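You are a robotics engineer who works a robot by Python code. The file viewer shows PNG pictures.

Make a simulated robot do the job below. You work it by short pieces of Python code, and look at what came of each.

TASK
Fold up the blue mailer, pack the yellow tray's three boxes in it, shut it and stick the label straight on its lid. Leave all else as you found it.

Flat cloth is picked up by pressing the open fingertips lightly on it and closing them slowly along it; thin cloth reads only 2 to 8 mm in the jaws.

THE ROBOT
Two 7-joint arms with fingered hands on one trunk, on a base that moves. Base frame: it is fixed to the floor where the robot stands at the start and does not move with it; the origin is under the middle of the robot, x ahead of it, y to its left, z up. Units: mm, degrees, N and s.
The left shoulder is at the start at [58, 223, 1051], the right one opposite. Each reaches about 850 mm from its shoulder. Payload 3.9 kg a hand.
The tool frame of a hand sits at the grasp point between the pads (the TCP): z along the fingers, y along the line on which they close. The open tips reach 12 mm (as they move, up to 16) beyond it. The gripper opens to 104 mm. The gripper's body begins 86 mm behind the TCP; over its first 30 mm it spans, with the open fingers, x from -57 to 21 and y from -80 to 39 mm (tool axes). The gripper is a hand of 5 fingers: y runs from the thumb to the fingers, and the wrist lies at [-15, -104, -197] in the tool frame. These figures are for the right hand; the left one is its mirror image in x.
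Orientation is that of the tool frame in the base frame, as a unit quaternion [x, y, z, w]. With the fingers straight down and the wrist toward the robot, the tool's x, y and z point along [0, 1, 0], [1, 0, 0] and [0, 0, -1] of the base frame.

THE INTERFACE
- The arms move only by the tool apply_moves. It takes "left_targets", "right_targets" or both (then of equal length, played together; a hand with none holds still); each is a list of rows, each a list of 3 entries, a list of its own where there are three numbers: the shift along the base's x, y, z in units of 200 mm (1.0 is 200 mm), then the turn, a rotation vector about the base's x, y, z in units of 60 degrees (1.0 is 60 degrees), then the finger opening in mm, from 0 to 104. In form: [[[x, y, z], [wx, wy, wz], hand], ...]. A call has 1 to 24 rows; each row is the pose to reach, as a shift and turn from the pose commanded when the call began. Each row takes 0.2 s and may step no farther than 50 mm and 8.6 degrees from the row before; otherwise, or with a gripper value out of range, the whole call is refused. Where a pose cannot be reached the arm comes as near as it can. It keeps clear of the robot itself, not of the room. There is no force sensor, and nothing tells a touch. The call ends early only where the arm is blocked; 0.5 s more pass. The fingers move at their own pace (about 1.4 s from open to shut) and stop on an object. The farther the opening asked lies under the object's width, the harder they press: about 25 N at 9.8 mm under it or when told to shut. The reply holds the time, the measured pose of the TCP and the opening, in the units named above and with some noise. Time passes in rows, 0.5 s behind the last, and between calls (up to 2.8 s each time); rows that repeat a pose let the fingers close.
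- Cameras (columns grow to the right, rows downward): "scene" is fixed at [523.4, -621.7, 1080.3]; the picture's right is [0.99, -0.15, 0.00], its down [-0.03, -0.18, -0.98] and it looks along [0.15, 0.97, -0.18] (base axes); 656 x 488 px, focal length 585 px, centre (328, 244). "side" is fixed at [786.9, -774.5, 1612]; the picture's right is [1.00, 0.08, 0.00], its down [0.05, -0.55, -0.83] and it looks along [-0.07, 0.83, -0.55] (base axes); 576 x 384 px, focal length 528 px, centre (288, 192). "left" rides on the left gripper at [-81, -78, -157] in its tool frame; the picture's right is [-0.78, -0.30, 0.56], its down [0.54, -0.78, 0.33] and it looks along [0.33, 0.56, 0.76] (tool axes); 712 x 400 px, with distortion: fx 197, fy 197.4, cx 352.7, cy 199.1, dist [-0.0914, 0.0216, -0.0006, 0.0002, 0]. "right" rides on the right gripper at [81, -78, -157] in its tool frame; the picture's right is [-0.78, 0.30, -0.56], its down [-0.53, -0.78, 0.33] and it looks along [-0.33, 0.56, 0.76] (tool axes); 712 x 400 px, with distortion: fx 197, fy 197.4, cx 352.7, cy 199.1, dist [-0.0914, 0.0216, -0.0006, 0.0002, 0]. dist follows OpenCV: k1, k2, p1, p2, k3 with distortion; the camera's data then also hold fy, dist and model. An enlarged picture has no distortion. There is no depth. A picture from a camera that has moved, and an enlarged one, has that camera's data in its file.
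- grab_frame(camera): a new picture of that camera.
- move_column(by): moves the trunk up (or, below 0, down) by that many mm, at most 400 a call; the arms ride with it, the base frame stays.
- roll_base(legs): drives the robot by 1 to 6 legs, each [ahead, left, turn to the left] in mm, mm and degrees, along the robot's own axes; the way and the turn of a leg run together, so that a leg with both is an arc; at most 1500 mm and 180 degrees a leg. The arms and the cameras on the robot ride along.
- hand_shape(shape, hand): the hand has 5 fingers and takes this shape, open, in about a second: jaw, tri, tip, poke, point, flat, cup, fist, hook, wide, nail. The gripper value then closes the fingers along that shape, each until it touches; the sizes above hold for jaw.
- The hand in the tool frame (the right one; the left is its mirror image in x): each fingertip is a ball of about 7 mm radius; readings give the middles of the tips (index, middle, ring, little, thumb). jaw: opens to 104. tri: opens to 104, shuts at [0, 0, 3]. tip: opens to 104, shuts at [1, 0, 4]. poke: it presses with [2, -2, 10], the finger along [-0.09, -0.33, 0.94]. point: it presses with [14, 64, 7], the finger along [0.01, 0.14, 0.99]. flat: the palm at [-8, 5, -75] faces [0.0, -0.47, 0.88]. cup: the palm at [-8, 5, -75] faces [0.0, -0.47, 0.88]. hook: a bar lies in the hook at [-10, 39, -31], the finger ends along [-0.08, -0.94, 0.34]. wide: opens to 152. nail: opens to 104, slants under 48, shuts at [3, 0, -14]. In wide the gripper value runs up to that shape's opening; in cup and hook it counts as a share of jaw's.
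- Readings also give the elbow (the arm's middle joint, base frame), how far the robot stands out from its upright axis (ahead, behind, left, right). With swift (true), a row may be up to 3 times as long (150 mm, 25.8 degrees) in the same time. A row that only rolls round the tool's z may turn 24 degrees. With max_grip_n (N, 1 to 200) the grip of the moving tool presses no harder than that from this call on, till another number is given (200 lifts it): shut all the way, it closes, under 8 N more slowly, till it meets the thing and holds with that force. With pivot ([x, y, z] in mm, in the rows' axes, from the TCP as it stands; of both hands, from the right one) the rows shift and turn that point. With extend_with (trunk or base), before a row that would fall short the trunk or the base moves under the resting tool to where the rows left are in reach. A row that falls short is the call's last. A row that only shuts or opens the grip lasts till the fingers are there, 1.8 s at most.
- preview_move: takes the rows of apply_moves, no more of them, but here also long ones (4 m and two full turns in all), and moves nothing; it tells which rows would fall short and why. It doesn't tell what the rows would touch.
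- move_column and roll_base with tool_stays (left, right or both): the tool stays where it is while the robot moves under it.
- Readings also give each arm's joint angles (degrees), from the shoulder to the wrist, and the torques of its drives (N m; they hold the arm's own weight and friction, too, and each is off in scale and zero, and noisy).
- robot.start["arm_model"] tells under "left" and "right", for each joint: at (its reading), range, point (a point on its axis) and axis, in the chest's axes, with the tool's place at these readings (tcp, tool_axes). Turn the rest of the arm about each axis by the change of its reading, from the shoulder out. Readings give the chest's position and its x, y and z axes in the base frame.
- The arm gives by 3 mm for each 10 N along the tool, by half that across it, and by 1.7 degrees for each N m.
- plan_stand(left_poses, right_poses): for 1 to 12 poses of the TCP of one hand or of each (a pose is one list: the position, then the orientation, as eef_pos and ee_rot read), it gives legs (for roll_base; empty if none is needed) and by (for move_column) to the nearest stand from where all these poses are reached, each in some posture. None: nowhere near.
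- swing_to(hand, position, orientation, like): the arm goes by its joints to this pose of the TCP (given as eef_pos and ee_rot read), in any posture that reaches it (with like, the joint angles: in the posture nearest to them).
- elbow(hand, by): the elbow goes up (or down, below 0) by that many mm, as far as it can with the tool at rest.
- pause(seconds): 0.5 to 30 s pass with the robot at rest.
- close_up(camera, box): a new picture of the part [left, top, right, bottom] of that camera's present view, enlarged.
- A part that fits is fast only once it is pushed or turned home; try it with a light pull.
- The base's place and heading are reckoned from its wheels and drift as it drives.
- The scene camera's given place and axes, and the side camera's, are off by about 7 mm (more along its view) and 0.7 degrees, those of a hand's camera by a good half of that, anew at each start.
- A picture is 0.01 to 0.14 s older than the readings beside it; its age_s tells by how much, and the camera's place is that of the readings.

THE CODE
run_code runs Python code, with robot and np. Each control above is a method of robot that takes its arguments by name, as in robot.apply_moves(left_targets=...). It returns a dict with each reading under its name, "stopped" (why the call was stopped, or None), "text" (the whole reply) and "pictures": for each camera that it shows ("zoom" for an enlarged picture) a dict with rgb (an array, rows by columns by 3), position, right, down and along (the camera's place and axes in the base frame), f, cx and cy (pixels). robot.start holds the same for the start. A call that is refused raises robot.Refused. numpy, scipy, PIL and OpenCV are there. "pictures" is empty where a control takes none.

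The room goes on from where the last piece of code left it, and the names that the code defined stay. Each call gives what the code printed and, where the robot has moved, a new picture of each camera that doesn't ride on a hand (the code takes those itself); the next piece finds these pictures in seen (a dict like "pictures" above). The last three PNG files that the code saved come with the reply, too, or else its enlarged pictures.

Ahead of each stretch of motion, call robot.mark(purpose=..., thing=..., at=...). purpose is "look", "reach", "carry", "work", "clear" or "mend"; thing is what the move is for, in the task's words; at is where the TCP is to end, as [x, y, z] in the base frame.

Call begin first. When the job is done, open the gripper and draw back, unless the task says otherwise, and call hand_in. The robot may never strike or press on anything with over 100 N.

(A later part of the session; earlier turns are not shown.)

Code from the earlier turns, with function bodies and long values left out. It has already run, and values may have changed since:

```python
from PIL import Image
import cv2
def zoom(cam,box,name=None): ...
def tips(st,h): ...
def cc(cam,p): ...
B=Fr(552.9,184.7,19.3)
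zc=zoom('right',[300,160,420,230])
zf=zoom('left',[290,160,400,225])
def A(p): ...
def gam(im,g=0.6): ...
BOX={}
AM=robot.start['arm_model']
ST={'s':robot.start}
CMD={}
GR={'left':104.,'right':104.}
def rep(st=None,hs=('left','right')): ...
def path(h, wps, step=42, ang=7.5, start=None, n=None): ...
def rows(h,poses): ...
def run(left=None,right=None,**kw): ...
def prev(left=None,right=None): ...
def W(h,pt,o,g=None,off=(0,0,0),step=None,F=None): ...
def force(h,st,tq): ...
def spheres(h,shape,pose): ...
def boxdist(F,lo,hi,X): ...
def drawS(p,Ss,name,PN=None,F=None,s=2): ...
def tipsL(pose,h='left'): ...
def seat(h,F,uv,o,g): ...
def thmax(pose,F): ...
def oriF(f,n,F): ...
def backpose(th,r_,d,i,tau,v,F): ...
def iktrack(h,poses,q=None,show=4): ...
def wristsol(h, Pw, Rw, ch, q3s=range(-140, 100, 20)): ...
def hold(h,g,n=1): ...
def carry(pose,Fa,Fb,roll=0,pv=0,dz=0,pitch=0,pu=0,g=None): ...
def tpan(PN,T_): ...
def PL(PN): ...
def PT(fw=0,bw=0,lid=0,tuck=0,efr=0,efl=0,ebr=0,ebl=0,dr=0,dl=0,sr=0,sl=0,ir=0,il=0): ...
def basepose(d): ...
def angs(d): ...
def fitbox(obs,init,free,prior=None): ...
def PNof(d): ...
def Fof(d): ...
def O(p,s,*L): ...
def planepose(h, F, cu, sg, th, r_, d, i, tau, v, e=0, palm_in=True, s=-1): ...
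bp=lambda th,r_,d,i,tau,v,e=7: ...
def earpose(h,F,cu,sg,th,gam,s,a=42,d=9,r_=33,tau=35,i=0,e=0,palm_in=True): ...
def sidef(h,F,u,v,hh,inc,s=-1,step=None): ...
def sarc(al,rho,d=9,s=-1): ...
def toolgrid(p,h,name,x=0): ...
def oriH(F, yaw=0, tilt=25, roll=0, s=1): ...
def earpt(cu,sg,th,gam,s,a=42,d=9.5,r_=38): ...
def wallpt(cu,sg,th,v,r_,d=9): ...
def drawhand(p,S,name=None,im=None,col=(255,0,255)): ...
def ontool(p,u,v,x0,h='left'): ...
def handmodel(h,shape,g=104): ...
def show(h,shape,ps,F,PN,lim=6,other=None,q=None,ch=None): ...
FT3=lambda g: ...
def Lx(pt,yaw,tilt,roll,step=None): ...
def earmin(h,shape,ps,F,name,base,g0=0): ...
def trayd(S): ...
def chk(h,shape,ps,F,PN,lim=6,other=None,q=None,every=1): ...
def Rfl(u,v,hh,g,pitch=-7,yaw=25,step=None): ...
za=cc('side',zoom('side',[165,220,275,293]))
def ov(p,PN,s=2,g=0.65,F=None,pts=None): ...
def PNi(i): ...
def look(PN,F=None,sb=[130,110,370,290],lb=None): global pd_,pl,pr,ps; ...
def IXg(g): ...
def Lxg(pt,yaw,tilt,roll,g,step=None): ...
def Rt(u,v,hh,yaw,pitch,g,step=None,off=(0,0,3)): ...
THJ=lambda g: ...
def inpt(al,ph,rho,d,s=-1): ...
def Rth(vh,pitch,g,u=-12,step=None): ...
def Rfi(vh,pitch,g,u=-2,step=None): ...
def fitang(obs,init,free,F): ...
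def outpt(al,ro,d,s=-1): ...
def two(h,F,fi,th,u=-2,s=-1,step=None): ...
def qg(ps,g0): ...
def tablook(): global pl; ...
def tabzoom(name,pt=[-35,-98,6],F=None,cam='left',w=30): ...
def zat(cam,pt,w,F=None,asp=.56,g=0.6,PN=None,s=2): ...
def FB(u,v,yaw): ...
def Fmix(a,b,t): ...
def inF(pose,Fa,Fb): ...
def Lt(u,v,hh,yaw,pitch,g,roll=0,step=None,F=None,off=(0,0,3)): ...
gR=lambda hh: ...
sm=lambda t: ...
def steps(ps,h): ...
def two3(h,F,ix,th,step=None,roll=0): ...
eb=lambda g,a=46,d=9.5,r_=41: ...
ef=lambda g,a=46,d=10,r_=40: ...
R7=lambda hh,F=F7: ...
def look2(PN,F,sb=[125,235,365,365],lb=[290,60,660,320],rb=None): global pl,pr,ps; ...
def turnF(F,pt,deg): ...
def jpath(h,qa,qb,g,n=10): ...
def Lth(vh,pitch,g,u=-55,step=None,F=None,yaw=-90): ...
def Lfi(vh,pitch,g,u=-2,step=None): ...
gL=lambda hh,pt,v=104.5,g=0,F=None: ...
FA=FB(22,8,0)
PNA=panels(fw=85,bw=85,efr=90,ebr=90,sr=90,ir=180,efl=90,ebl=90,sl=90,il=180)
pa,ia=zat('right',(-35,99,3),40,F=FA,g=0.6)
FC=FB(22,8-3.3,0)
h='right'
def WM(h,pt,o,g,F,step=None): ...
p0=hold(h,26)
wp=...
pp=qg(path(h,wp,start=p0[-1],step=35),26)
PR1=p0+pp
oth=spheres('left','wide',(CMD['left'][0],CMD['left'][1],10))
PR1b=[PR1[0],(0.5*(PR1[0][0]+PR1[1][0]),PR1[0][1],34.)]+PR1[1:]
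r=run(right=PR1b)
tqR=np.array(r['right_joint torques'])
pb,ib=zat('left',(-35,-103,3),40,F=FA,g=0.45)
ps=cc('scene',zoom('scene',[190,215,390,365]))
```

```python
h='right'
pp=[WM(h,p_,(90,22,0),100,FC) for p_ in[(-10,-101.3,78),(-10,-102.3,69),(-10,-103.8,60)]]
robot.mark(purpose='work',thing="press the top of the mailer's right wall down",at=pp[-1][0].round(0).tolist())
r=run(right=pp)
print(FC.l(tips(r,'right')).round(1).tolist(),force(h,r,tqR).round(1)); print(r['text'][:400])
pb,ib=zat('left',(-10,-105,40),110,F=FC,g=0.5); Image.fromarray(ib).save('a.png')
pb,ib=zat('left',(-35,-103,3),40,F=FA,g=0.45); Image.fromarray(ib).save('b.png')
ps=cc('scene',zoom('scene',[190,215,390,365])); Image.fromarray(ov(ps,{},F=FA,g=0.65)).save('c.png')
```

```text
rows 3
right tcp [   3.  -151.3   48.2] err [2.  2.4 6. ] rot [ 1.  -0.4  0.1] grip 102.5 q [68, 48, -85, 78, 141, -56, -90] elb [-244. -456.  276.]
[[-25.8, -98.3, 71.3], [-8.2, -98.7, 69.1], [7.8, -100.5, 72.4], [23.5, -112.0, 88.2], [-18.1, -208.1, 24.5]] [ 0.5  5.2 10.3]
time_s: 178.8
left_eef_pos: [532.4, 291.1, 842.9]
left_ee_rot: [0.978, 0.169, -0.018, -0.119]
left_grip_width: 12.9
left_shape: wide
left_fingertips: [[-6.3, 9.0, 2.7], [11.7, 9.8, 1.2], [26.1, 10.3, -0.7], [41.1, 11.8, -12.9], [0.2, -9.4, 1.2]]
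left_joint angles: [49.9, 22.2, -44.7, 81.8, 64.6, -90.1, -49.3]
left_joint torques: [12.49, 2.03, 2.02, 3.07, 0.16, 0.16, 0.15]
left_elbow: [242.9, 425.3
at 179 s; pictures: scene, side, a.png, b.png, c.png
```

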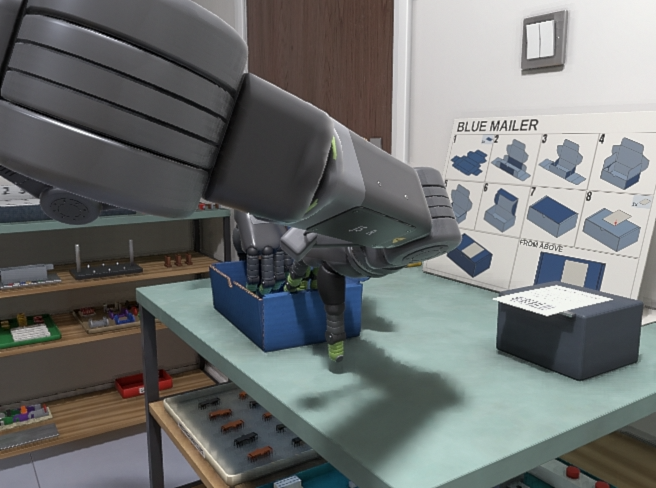

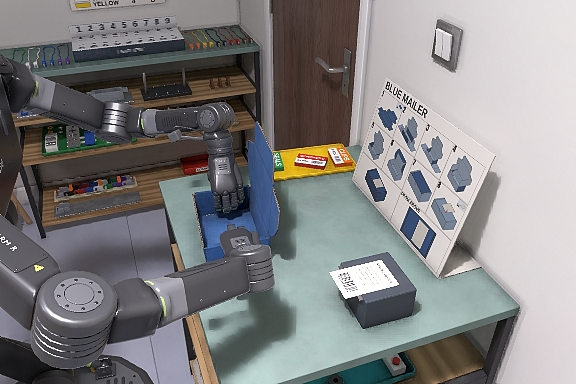

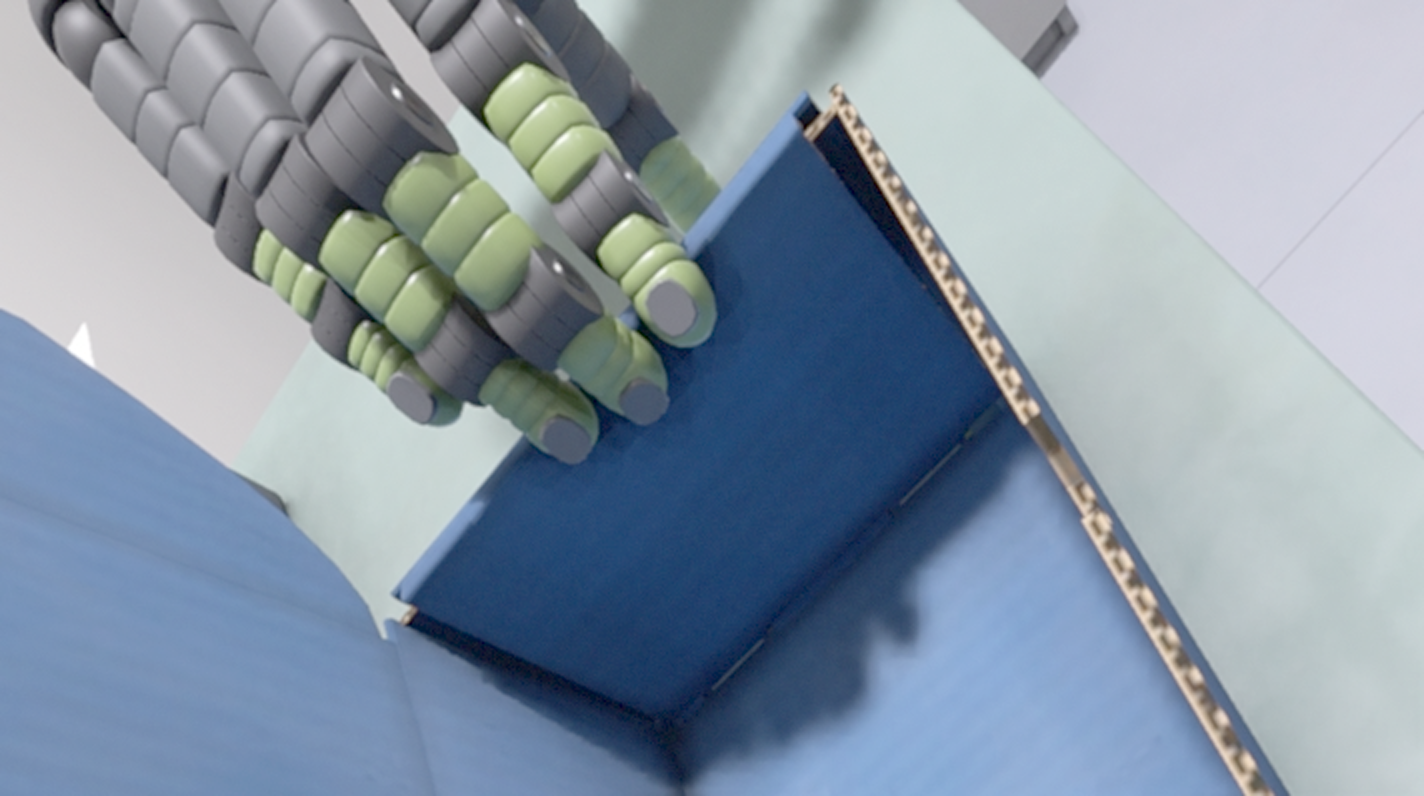

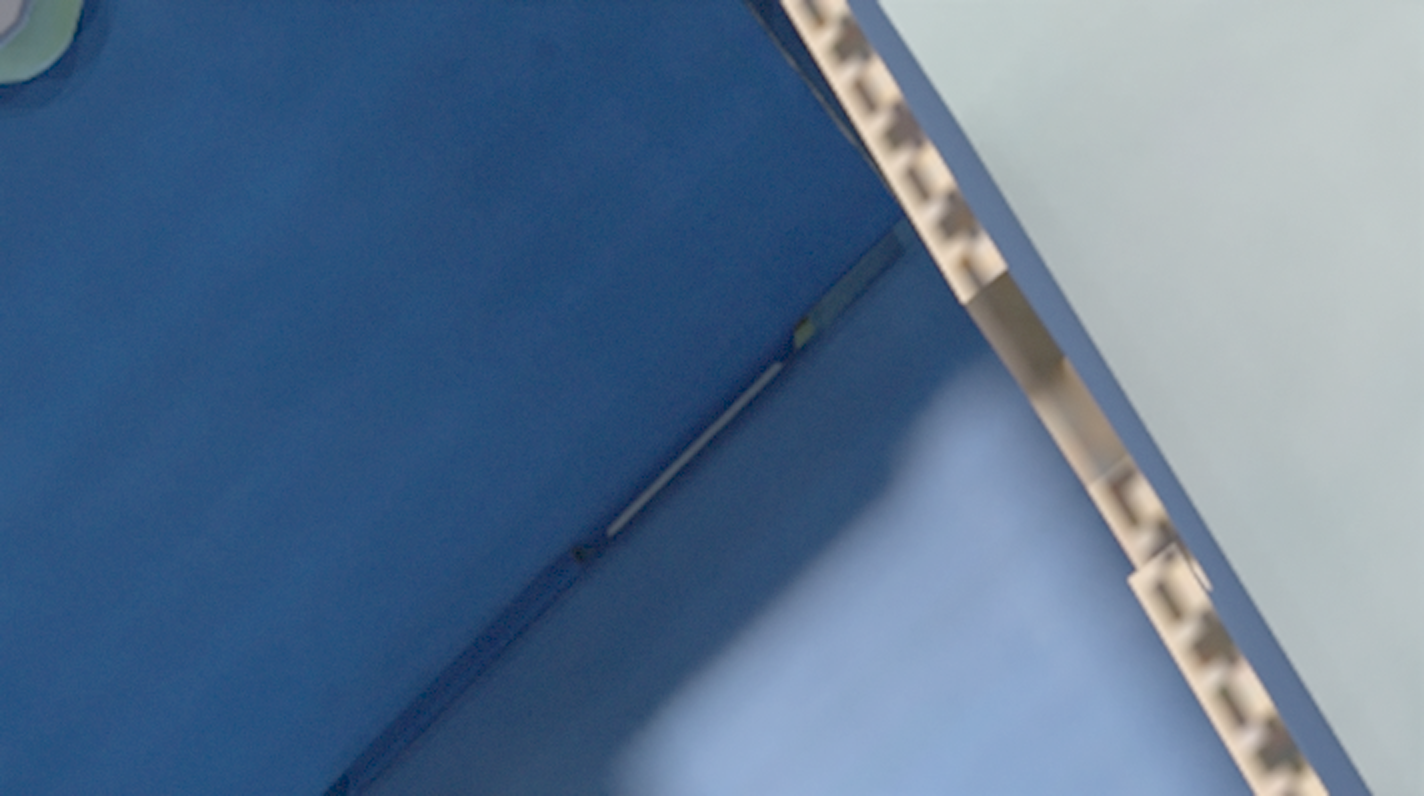

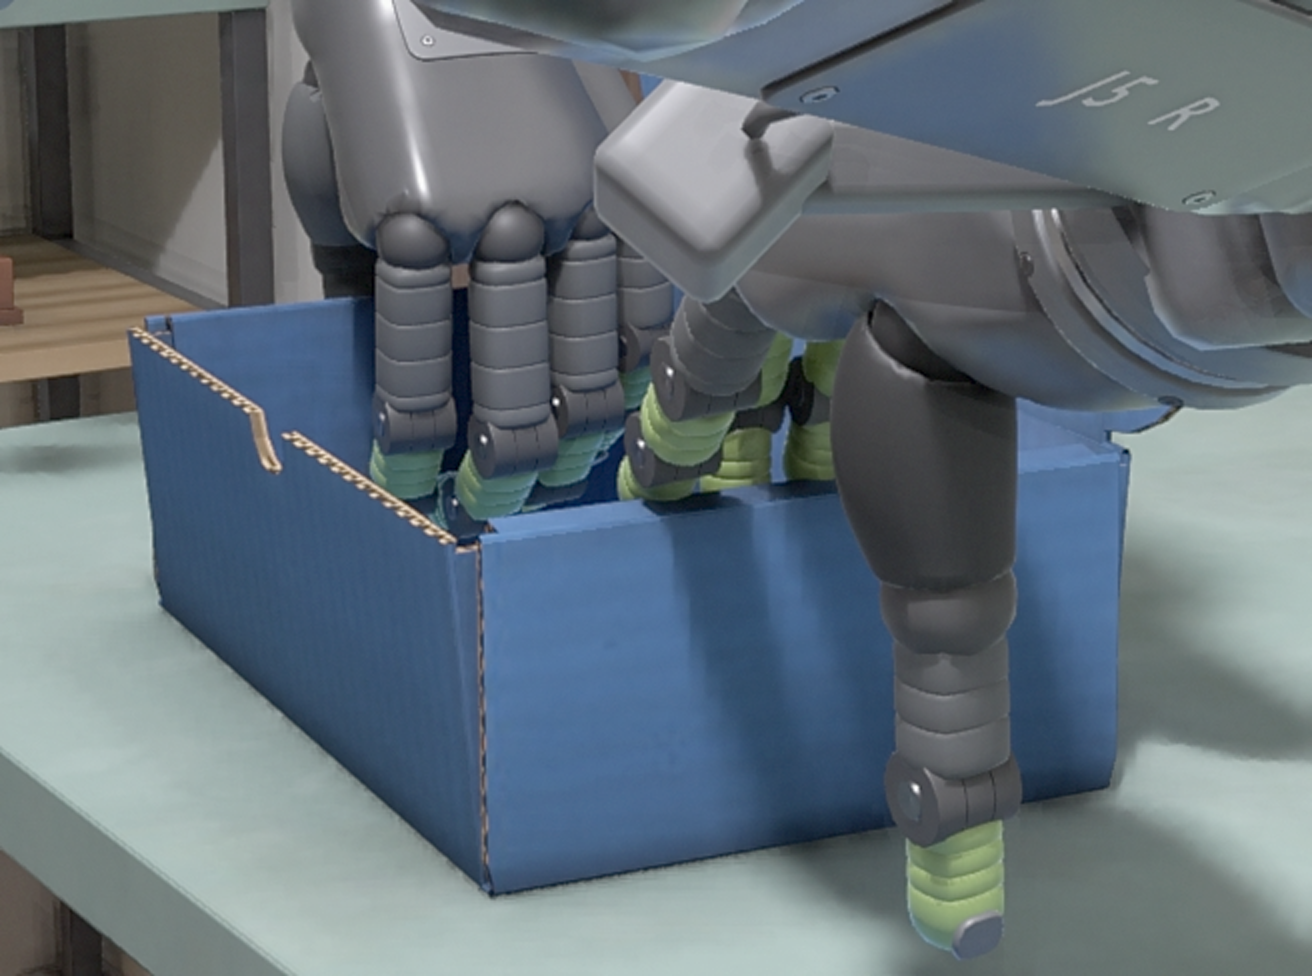

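```python
h='right'
print(np.array(AM['right']['range']).tolist())
pp=[WM(h,p_,(90,22,0),100,FC) for p_ in[(-10,-108,56),(-10,-112,51)]]
robot.mark(purpose='work',thing="press the top of the mailer's right wall down",at=pp[-1][0].round(0).tolist())
r=run(right=pp)
print(FC.l(tips(r,'right')).round(1).tolist(),force(h,r,tqR).round(1)); rep(r,['left'])
pb,ib=zat('left',(-10,-105,40),110,F=FC,g=0.5); Image.fromarray(ib).save('a.png')
pb,ib=zat('left',(-35,-103,3),40,F=FA,g=0.45); Image.fromarray(ib).save('b.png')
ps=cc('scene',zoom('scene',[190,215,390,365])); Image.fromarray(ov(ps,{},F=FA,g=0.65)).save('c.png')
```

```text
[[-66.0, 170.0], [-23.0, 147.0], [-147.0, 147.0], [2.0, 144.0], [-164.0, 164.0], [-115.0, 115.0], [-172.0, 172.0]]
rows 2
right tcp [   1.1 -153.    44.5] err [ 0.1  9.  11.3] rot [ 1.8 -0.5  0.3] grip 99.4 q [66, 48, -84, 77, 142, -57, -91] elb [-244. -453.  272.]
[[-27.9, -100.3, 68.5], [-10.6, -101.5, 65.2], [7.0, -102.5, 68.9], [21.5, -114.2, 85.2], [-19.8, -209.4, 20.0]] [ 0.9 12.2 18.7]
left tcp [ 13.7 104.   24.2] err [ 3.3 -6.2  4.6] rot [-0.5 -0.3 -0.1] grip 13.3 q [50, 22, -45, 82, 65, -90, -49] elb [-212.  332.  175.]
at 180 s; pictures: scene, side, a.png, b.png, c.png
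```

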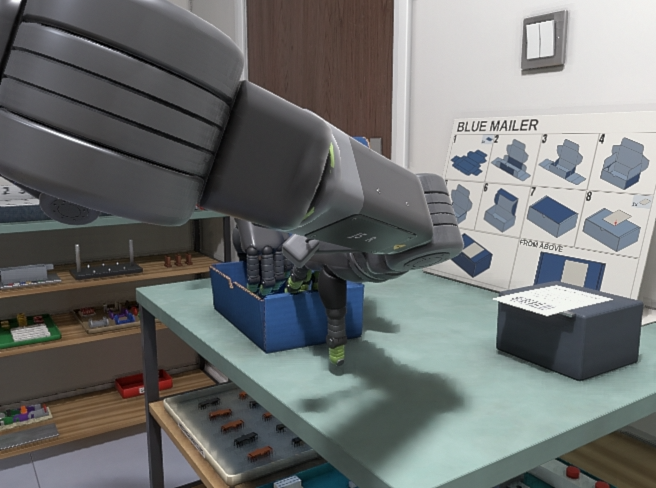

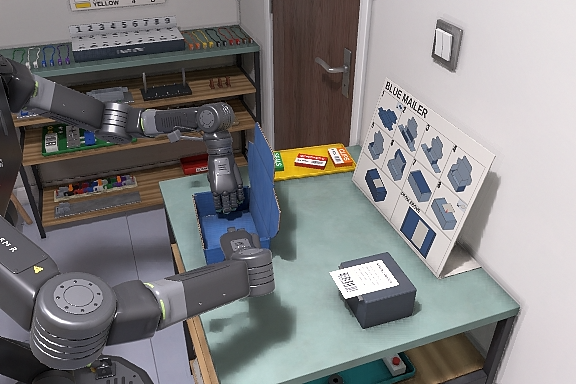

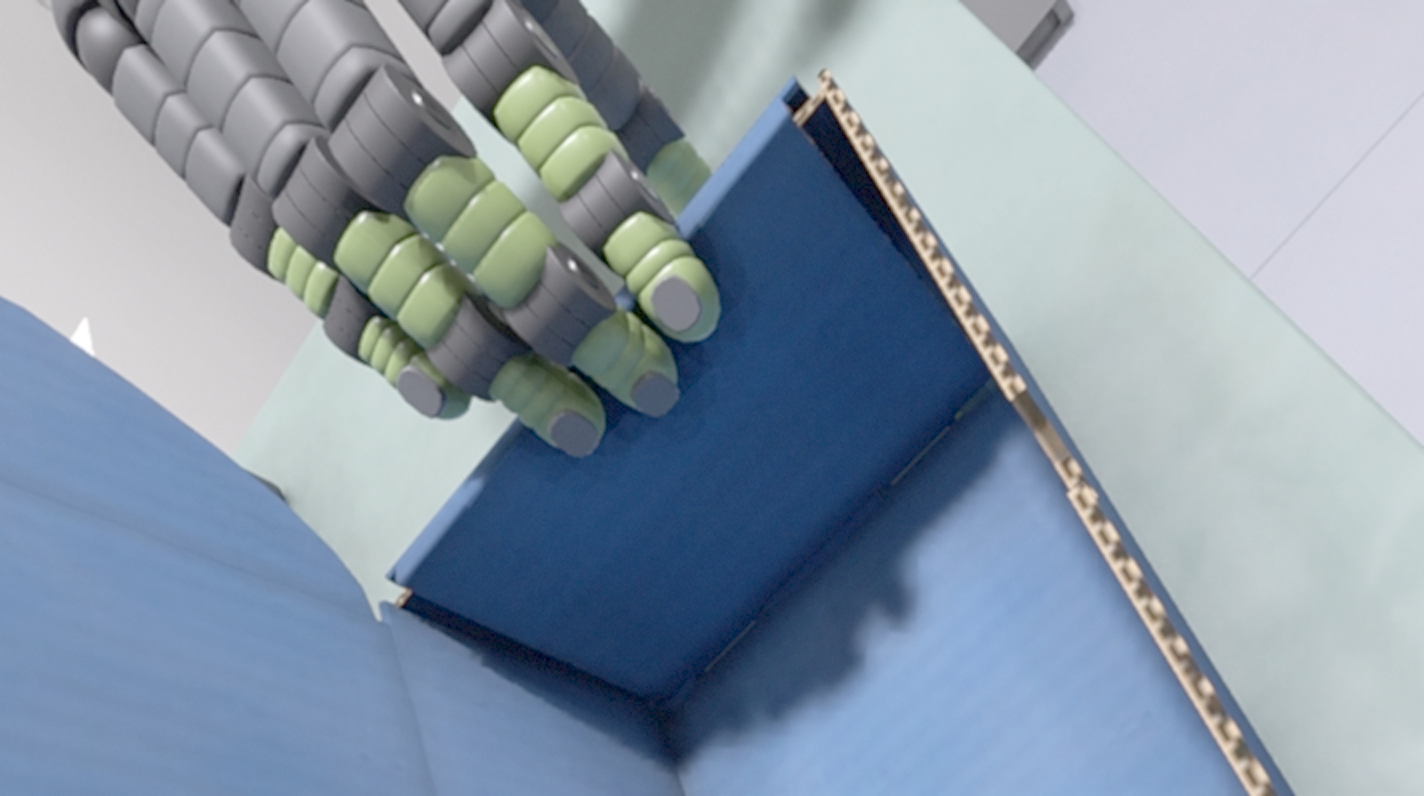

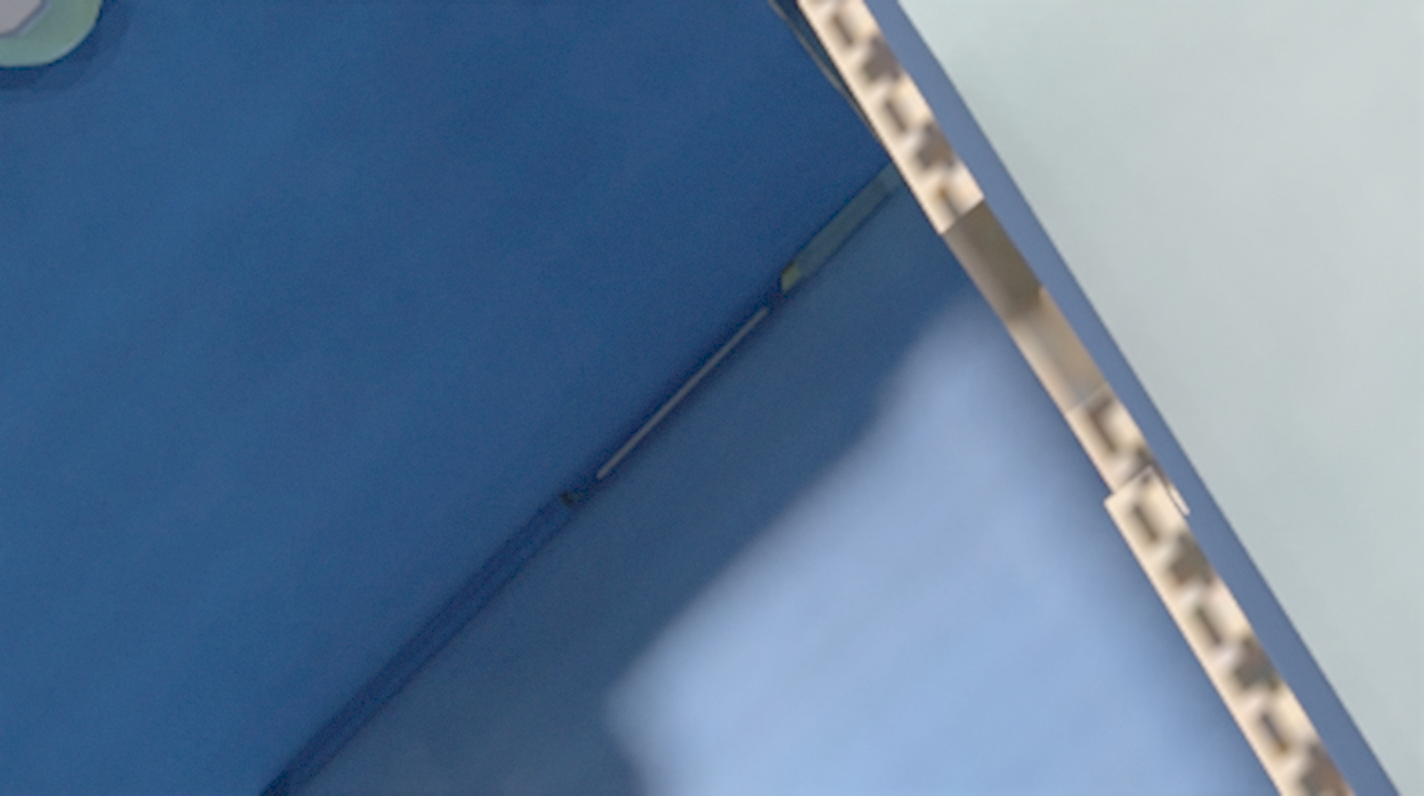

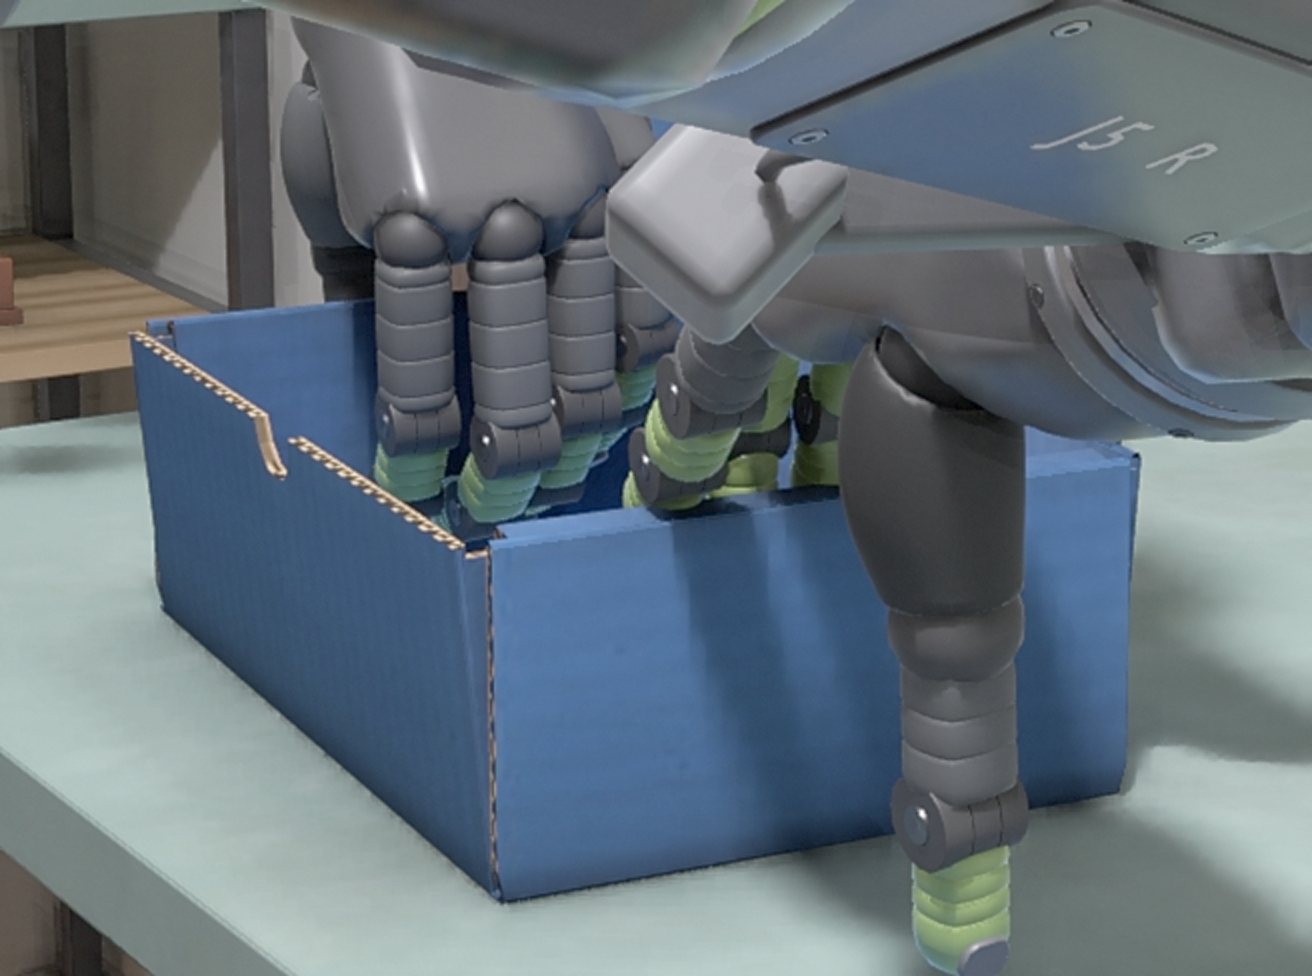

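```python
def ispic(x): return isinstance(x,dict) and 'rgb' in x
L_=[]
for k,v in list(globals().items()):
    if ispic(v): L_.append((k,v))
    elif isinstance(v,(list,tuple)) and len(v)<40:
        for i,x in enumerate(v):
            if ispic(x): L_.append((f'{k}[{i}]',x))
            elif isinstance(x,(list,tuple)) and len(x) and ispic(x[0]): L_.append((f'{k}[{i}][0]',x[0]))
seen_=set(); LL=[]
for k,v in L_:
    if id(v['rgb']) in seen_: continue
    seen_.add(id(v['rgb'])); LL.append((k,v))
print(len(LL))
tiles=[]
for k,v in LL:
    im=cv2.resize(gam(A(v),0.7),(240,150)); cv2.putText(im,k,(2,14),0,0.5,(255,255,0),1); tiles.append(im)
while len(tiles)%6: tiles.append(np.zeros_like(tiles[0]))
Image.fromarray(np.vstack([np.hstack(tiles[i:i+6]) for i in range(0,len(tiles),6)])).save('a.png')
p1=cc('scene',zoom('scene',[250,280,290,310])); Image.fromarray(ov(p1,{},F=FA,g=0.65)).save('b.png')
pb,ib=zat('left',(-60,-110,70),30,F=FC,g=0.5); Image.fromarray(ib).save('c.png')
```

```text
60
at 180 s; pictures: a.png, b.png, c.png
```

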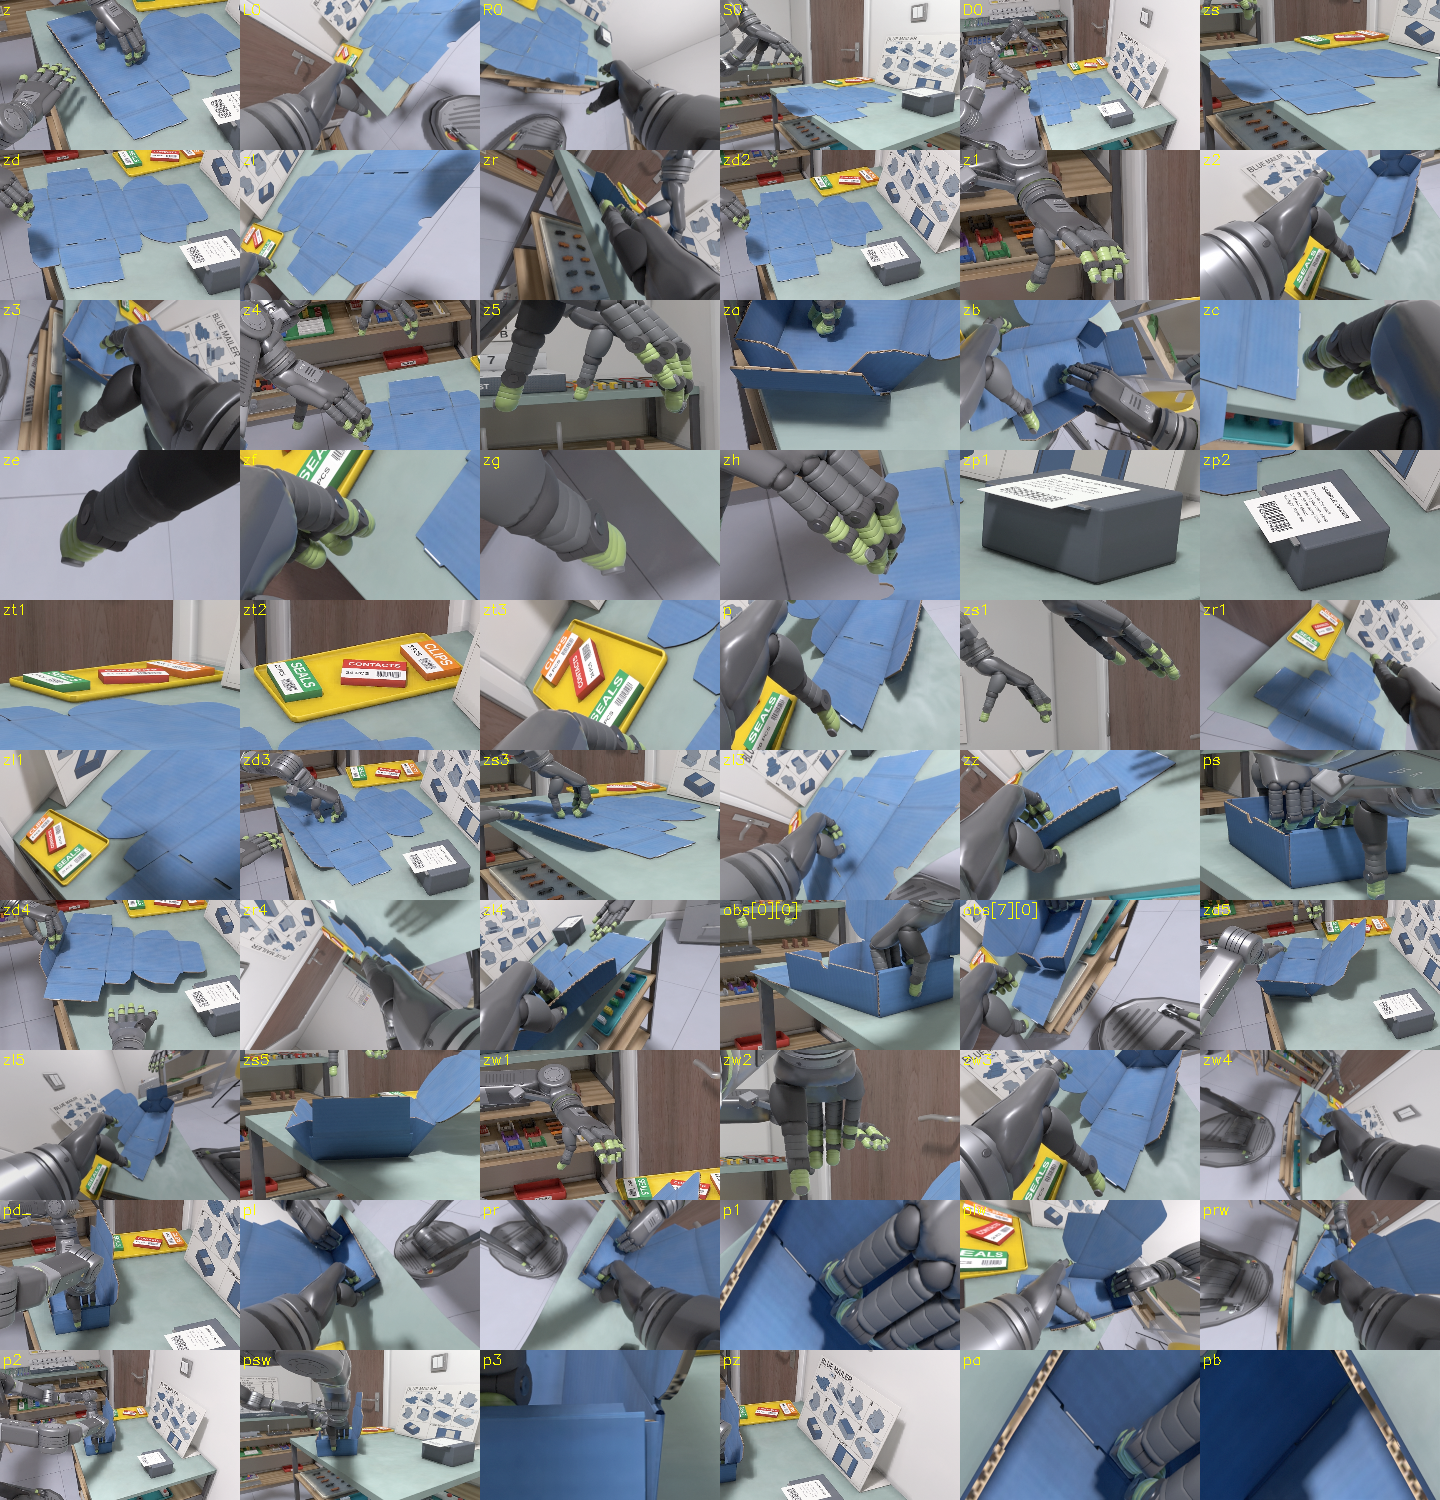

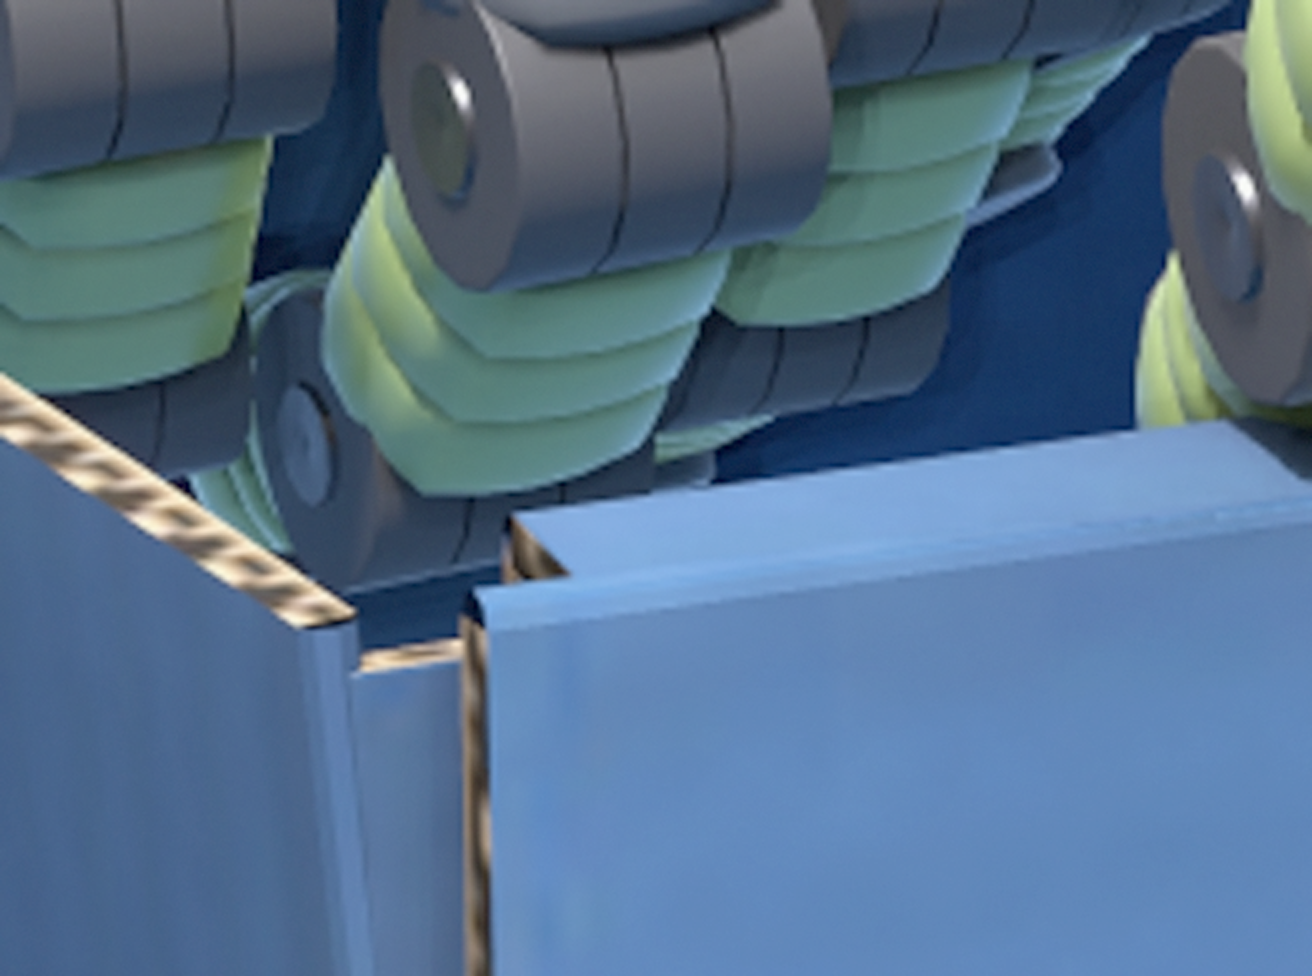

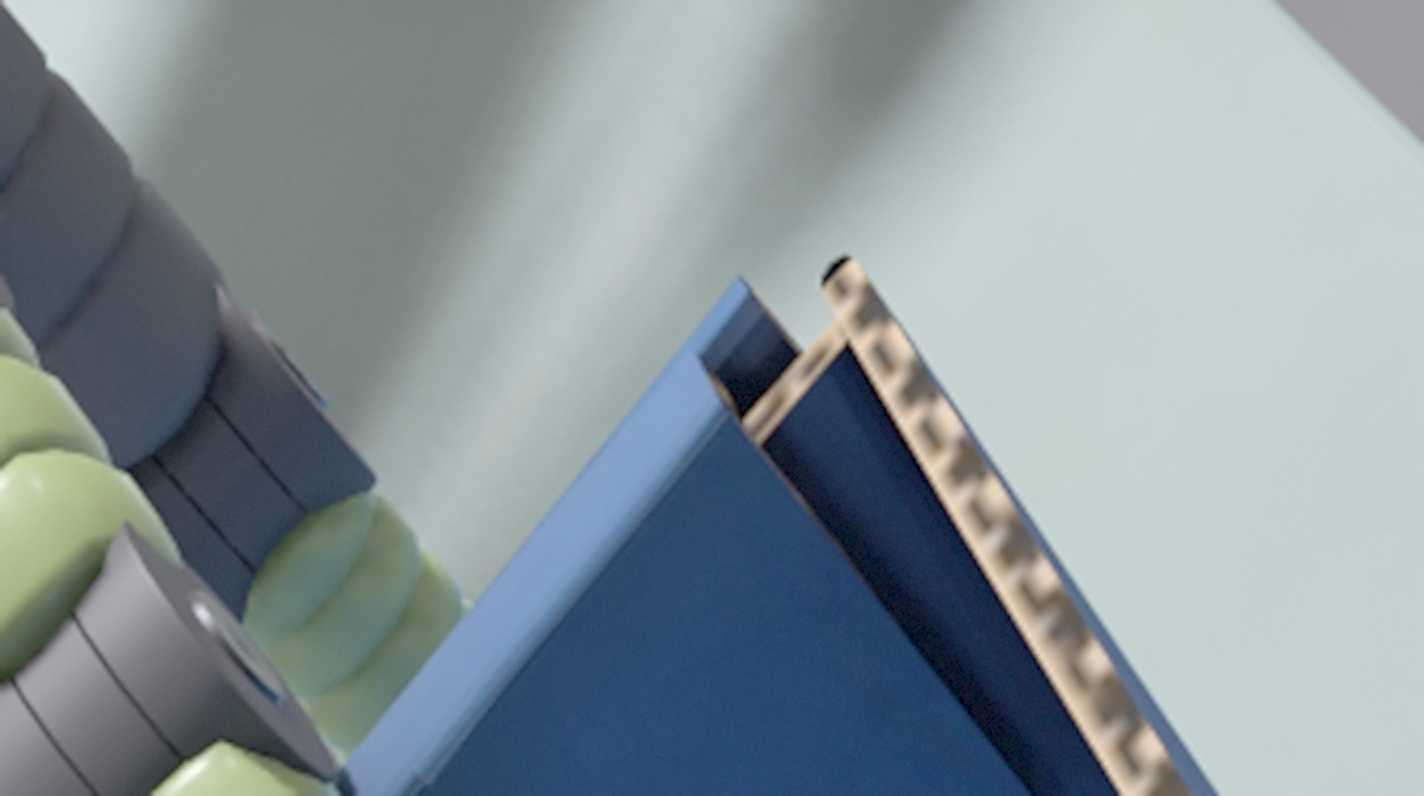

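```python
im=gam(A(zf),0.8); print(im.shape)
H_,W_=im.shape[:2]
c=im[int(H_*0.55):int(H_*0.9),int(W_*0.68):int(W_*0.92)]
Image.fromarray(cv2.resize(c,None,fx=6,fy=6,interpolation=cv2.INTER_CUBIC)).save('a.png')
im=gam(A(zc),0.8); Image.fromarray(cv2.resize(im,None,fx=2,fy=2,interpolation=cv2.INTER_CUBIC)).save('b.png')
im=gam(A(za),0.7); Image.fromarray(cv2.resize(im,None,fx=2,fy=2,interpolation=cv2.INTER_CUBIC)).save('c.png')
```

```text
(398, 712, 3)
at 180 s; pictures: a.png, b.png, c.png
```

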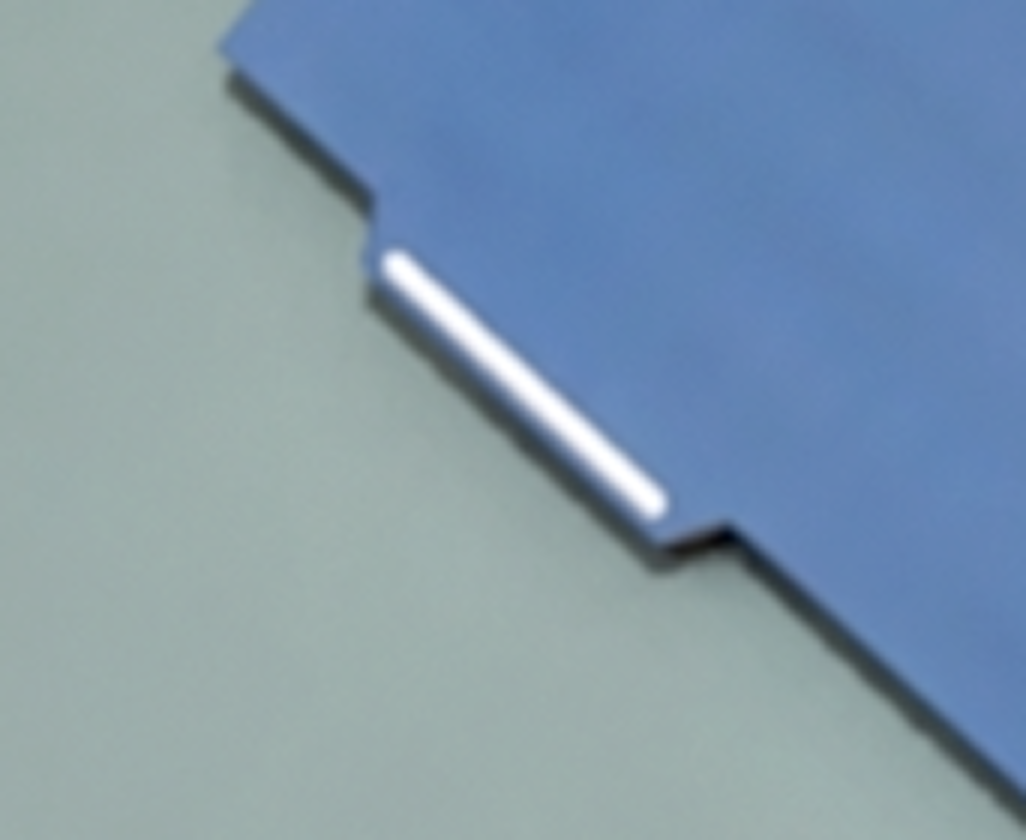

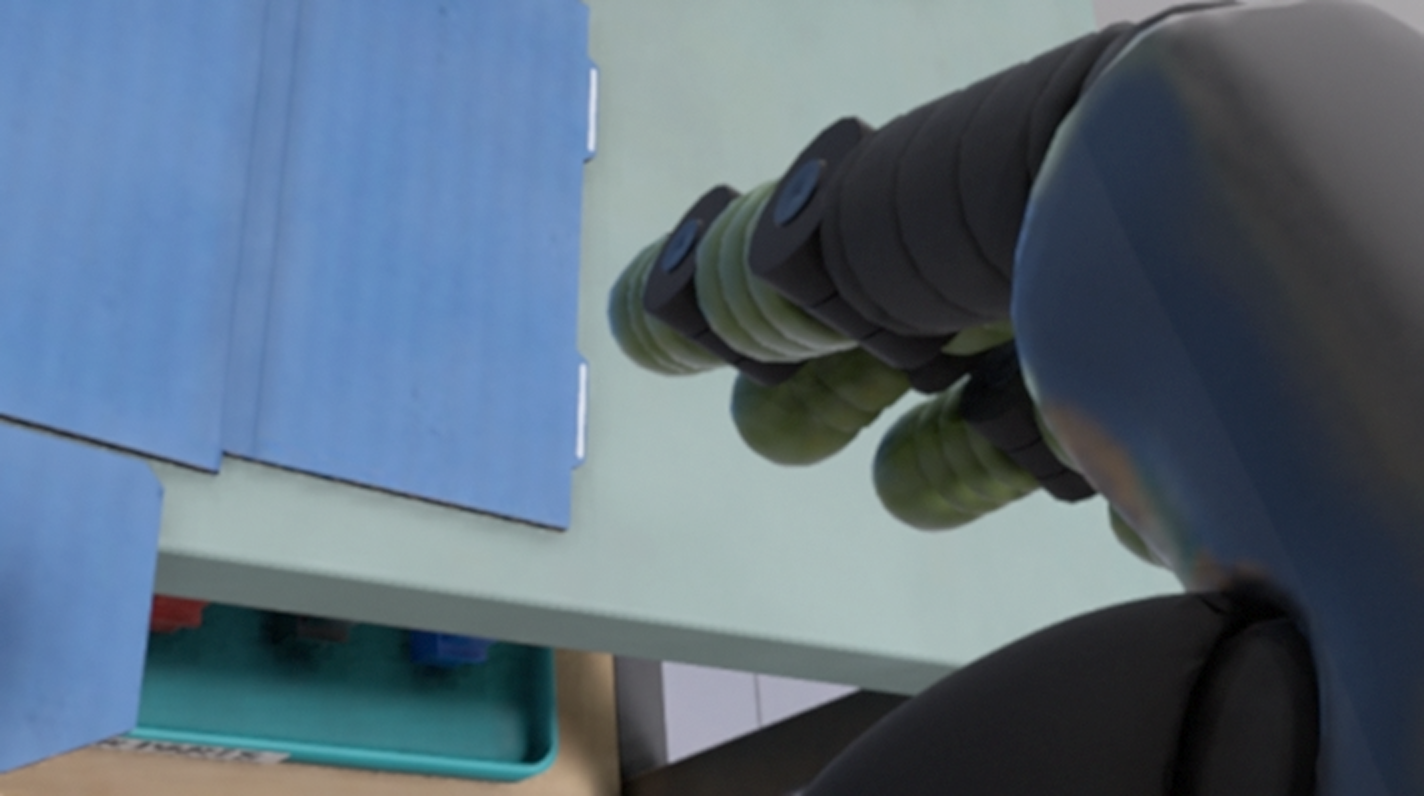

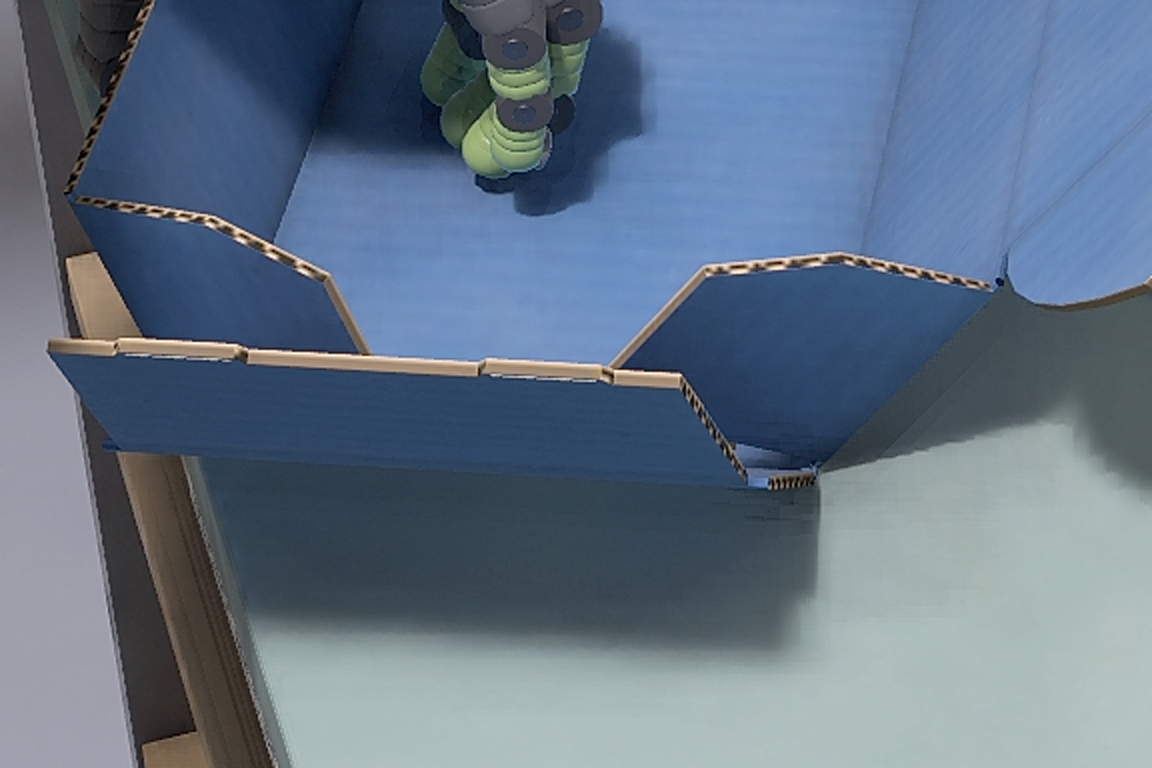

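```python
print(BOX)
pT=cc('side',zoom('side',[262,128,372,201])); im=ov(pT,{},F=B,g=0.9,s=2.5); Image.fromarray(im).save('a.png'); print(im.shape)
print(robot.preview_move(left_targets=rows('left',[W('left',(400,290,12),(0,25,0),80)]))['text'])
```

```text
{'green': array([[613.2, 523.2, 838.1],
       [647.4, 443. , 836.9],
       [694.3, 462.5, 837.6],
       [661. , 542.7, 837.7]]), 'red': array([[718.2, 547.2, 837.7],
       [717.4, 496.6, 837. ],
       [805.3, 495.3, 837.2],
       [806.1, 546.4, 837.7]]), 'orange': array([[796.2, 595.5, 837.8],
       [833.4, 515.9, 837.6],
       [880.1, 538. , 837.9],
       [842.6, 617. , 837.6]])}
(960, 1440, 3)
left hand would fall short: row 1 (row 1: the arm is stretched; short by 140.0 mm and 31.0 degrees; the last pose is in reach with the trunk moved by -300.0 mm; with extend_with the robot looks for a place from which the rows are in reach)
left fingertips at the last pose, as now bent (base frame): [[848.0, 589.0, 835.0], [842.0, 604.0, 836.0], [836.0, 619.0, 837.0], [827.0, 632.0, 849.0], [830.0, 588.0, 828.0]]
at 180 s; pictures: scene, side, a.png
```

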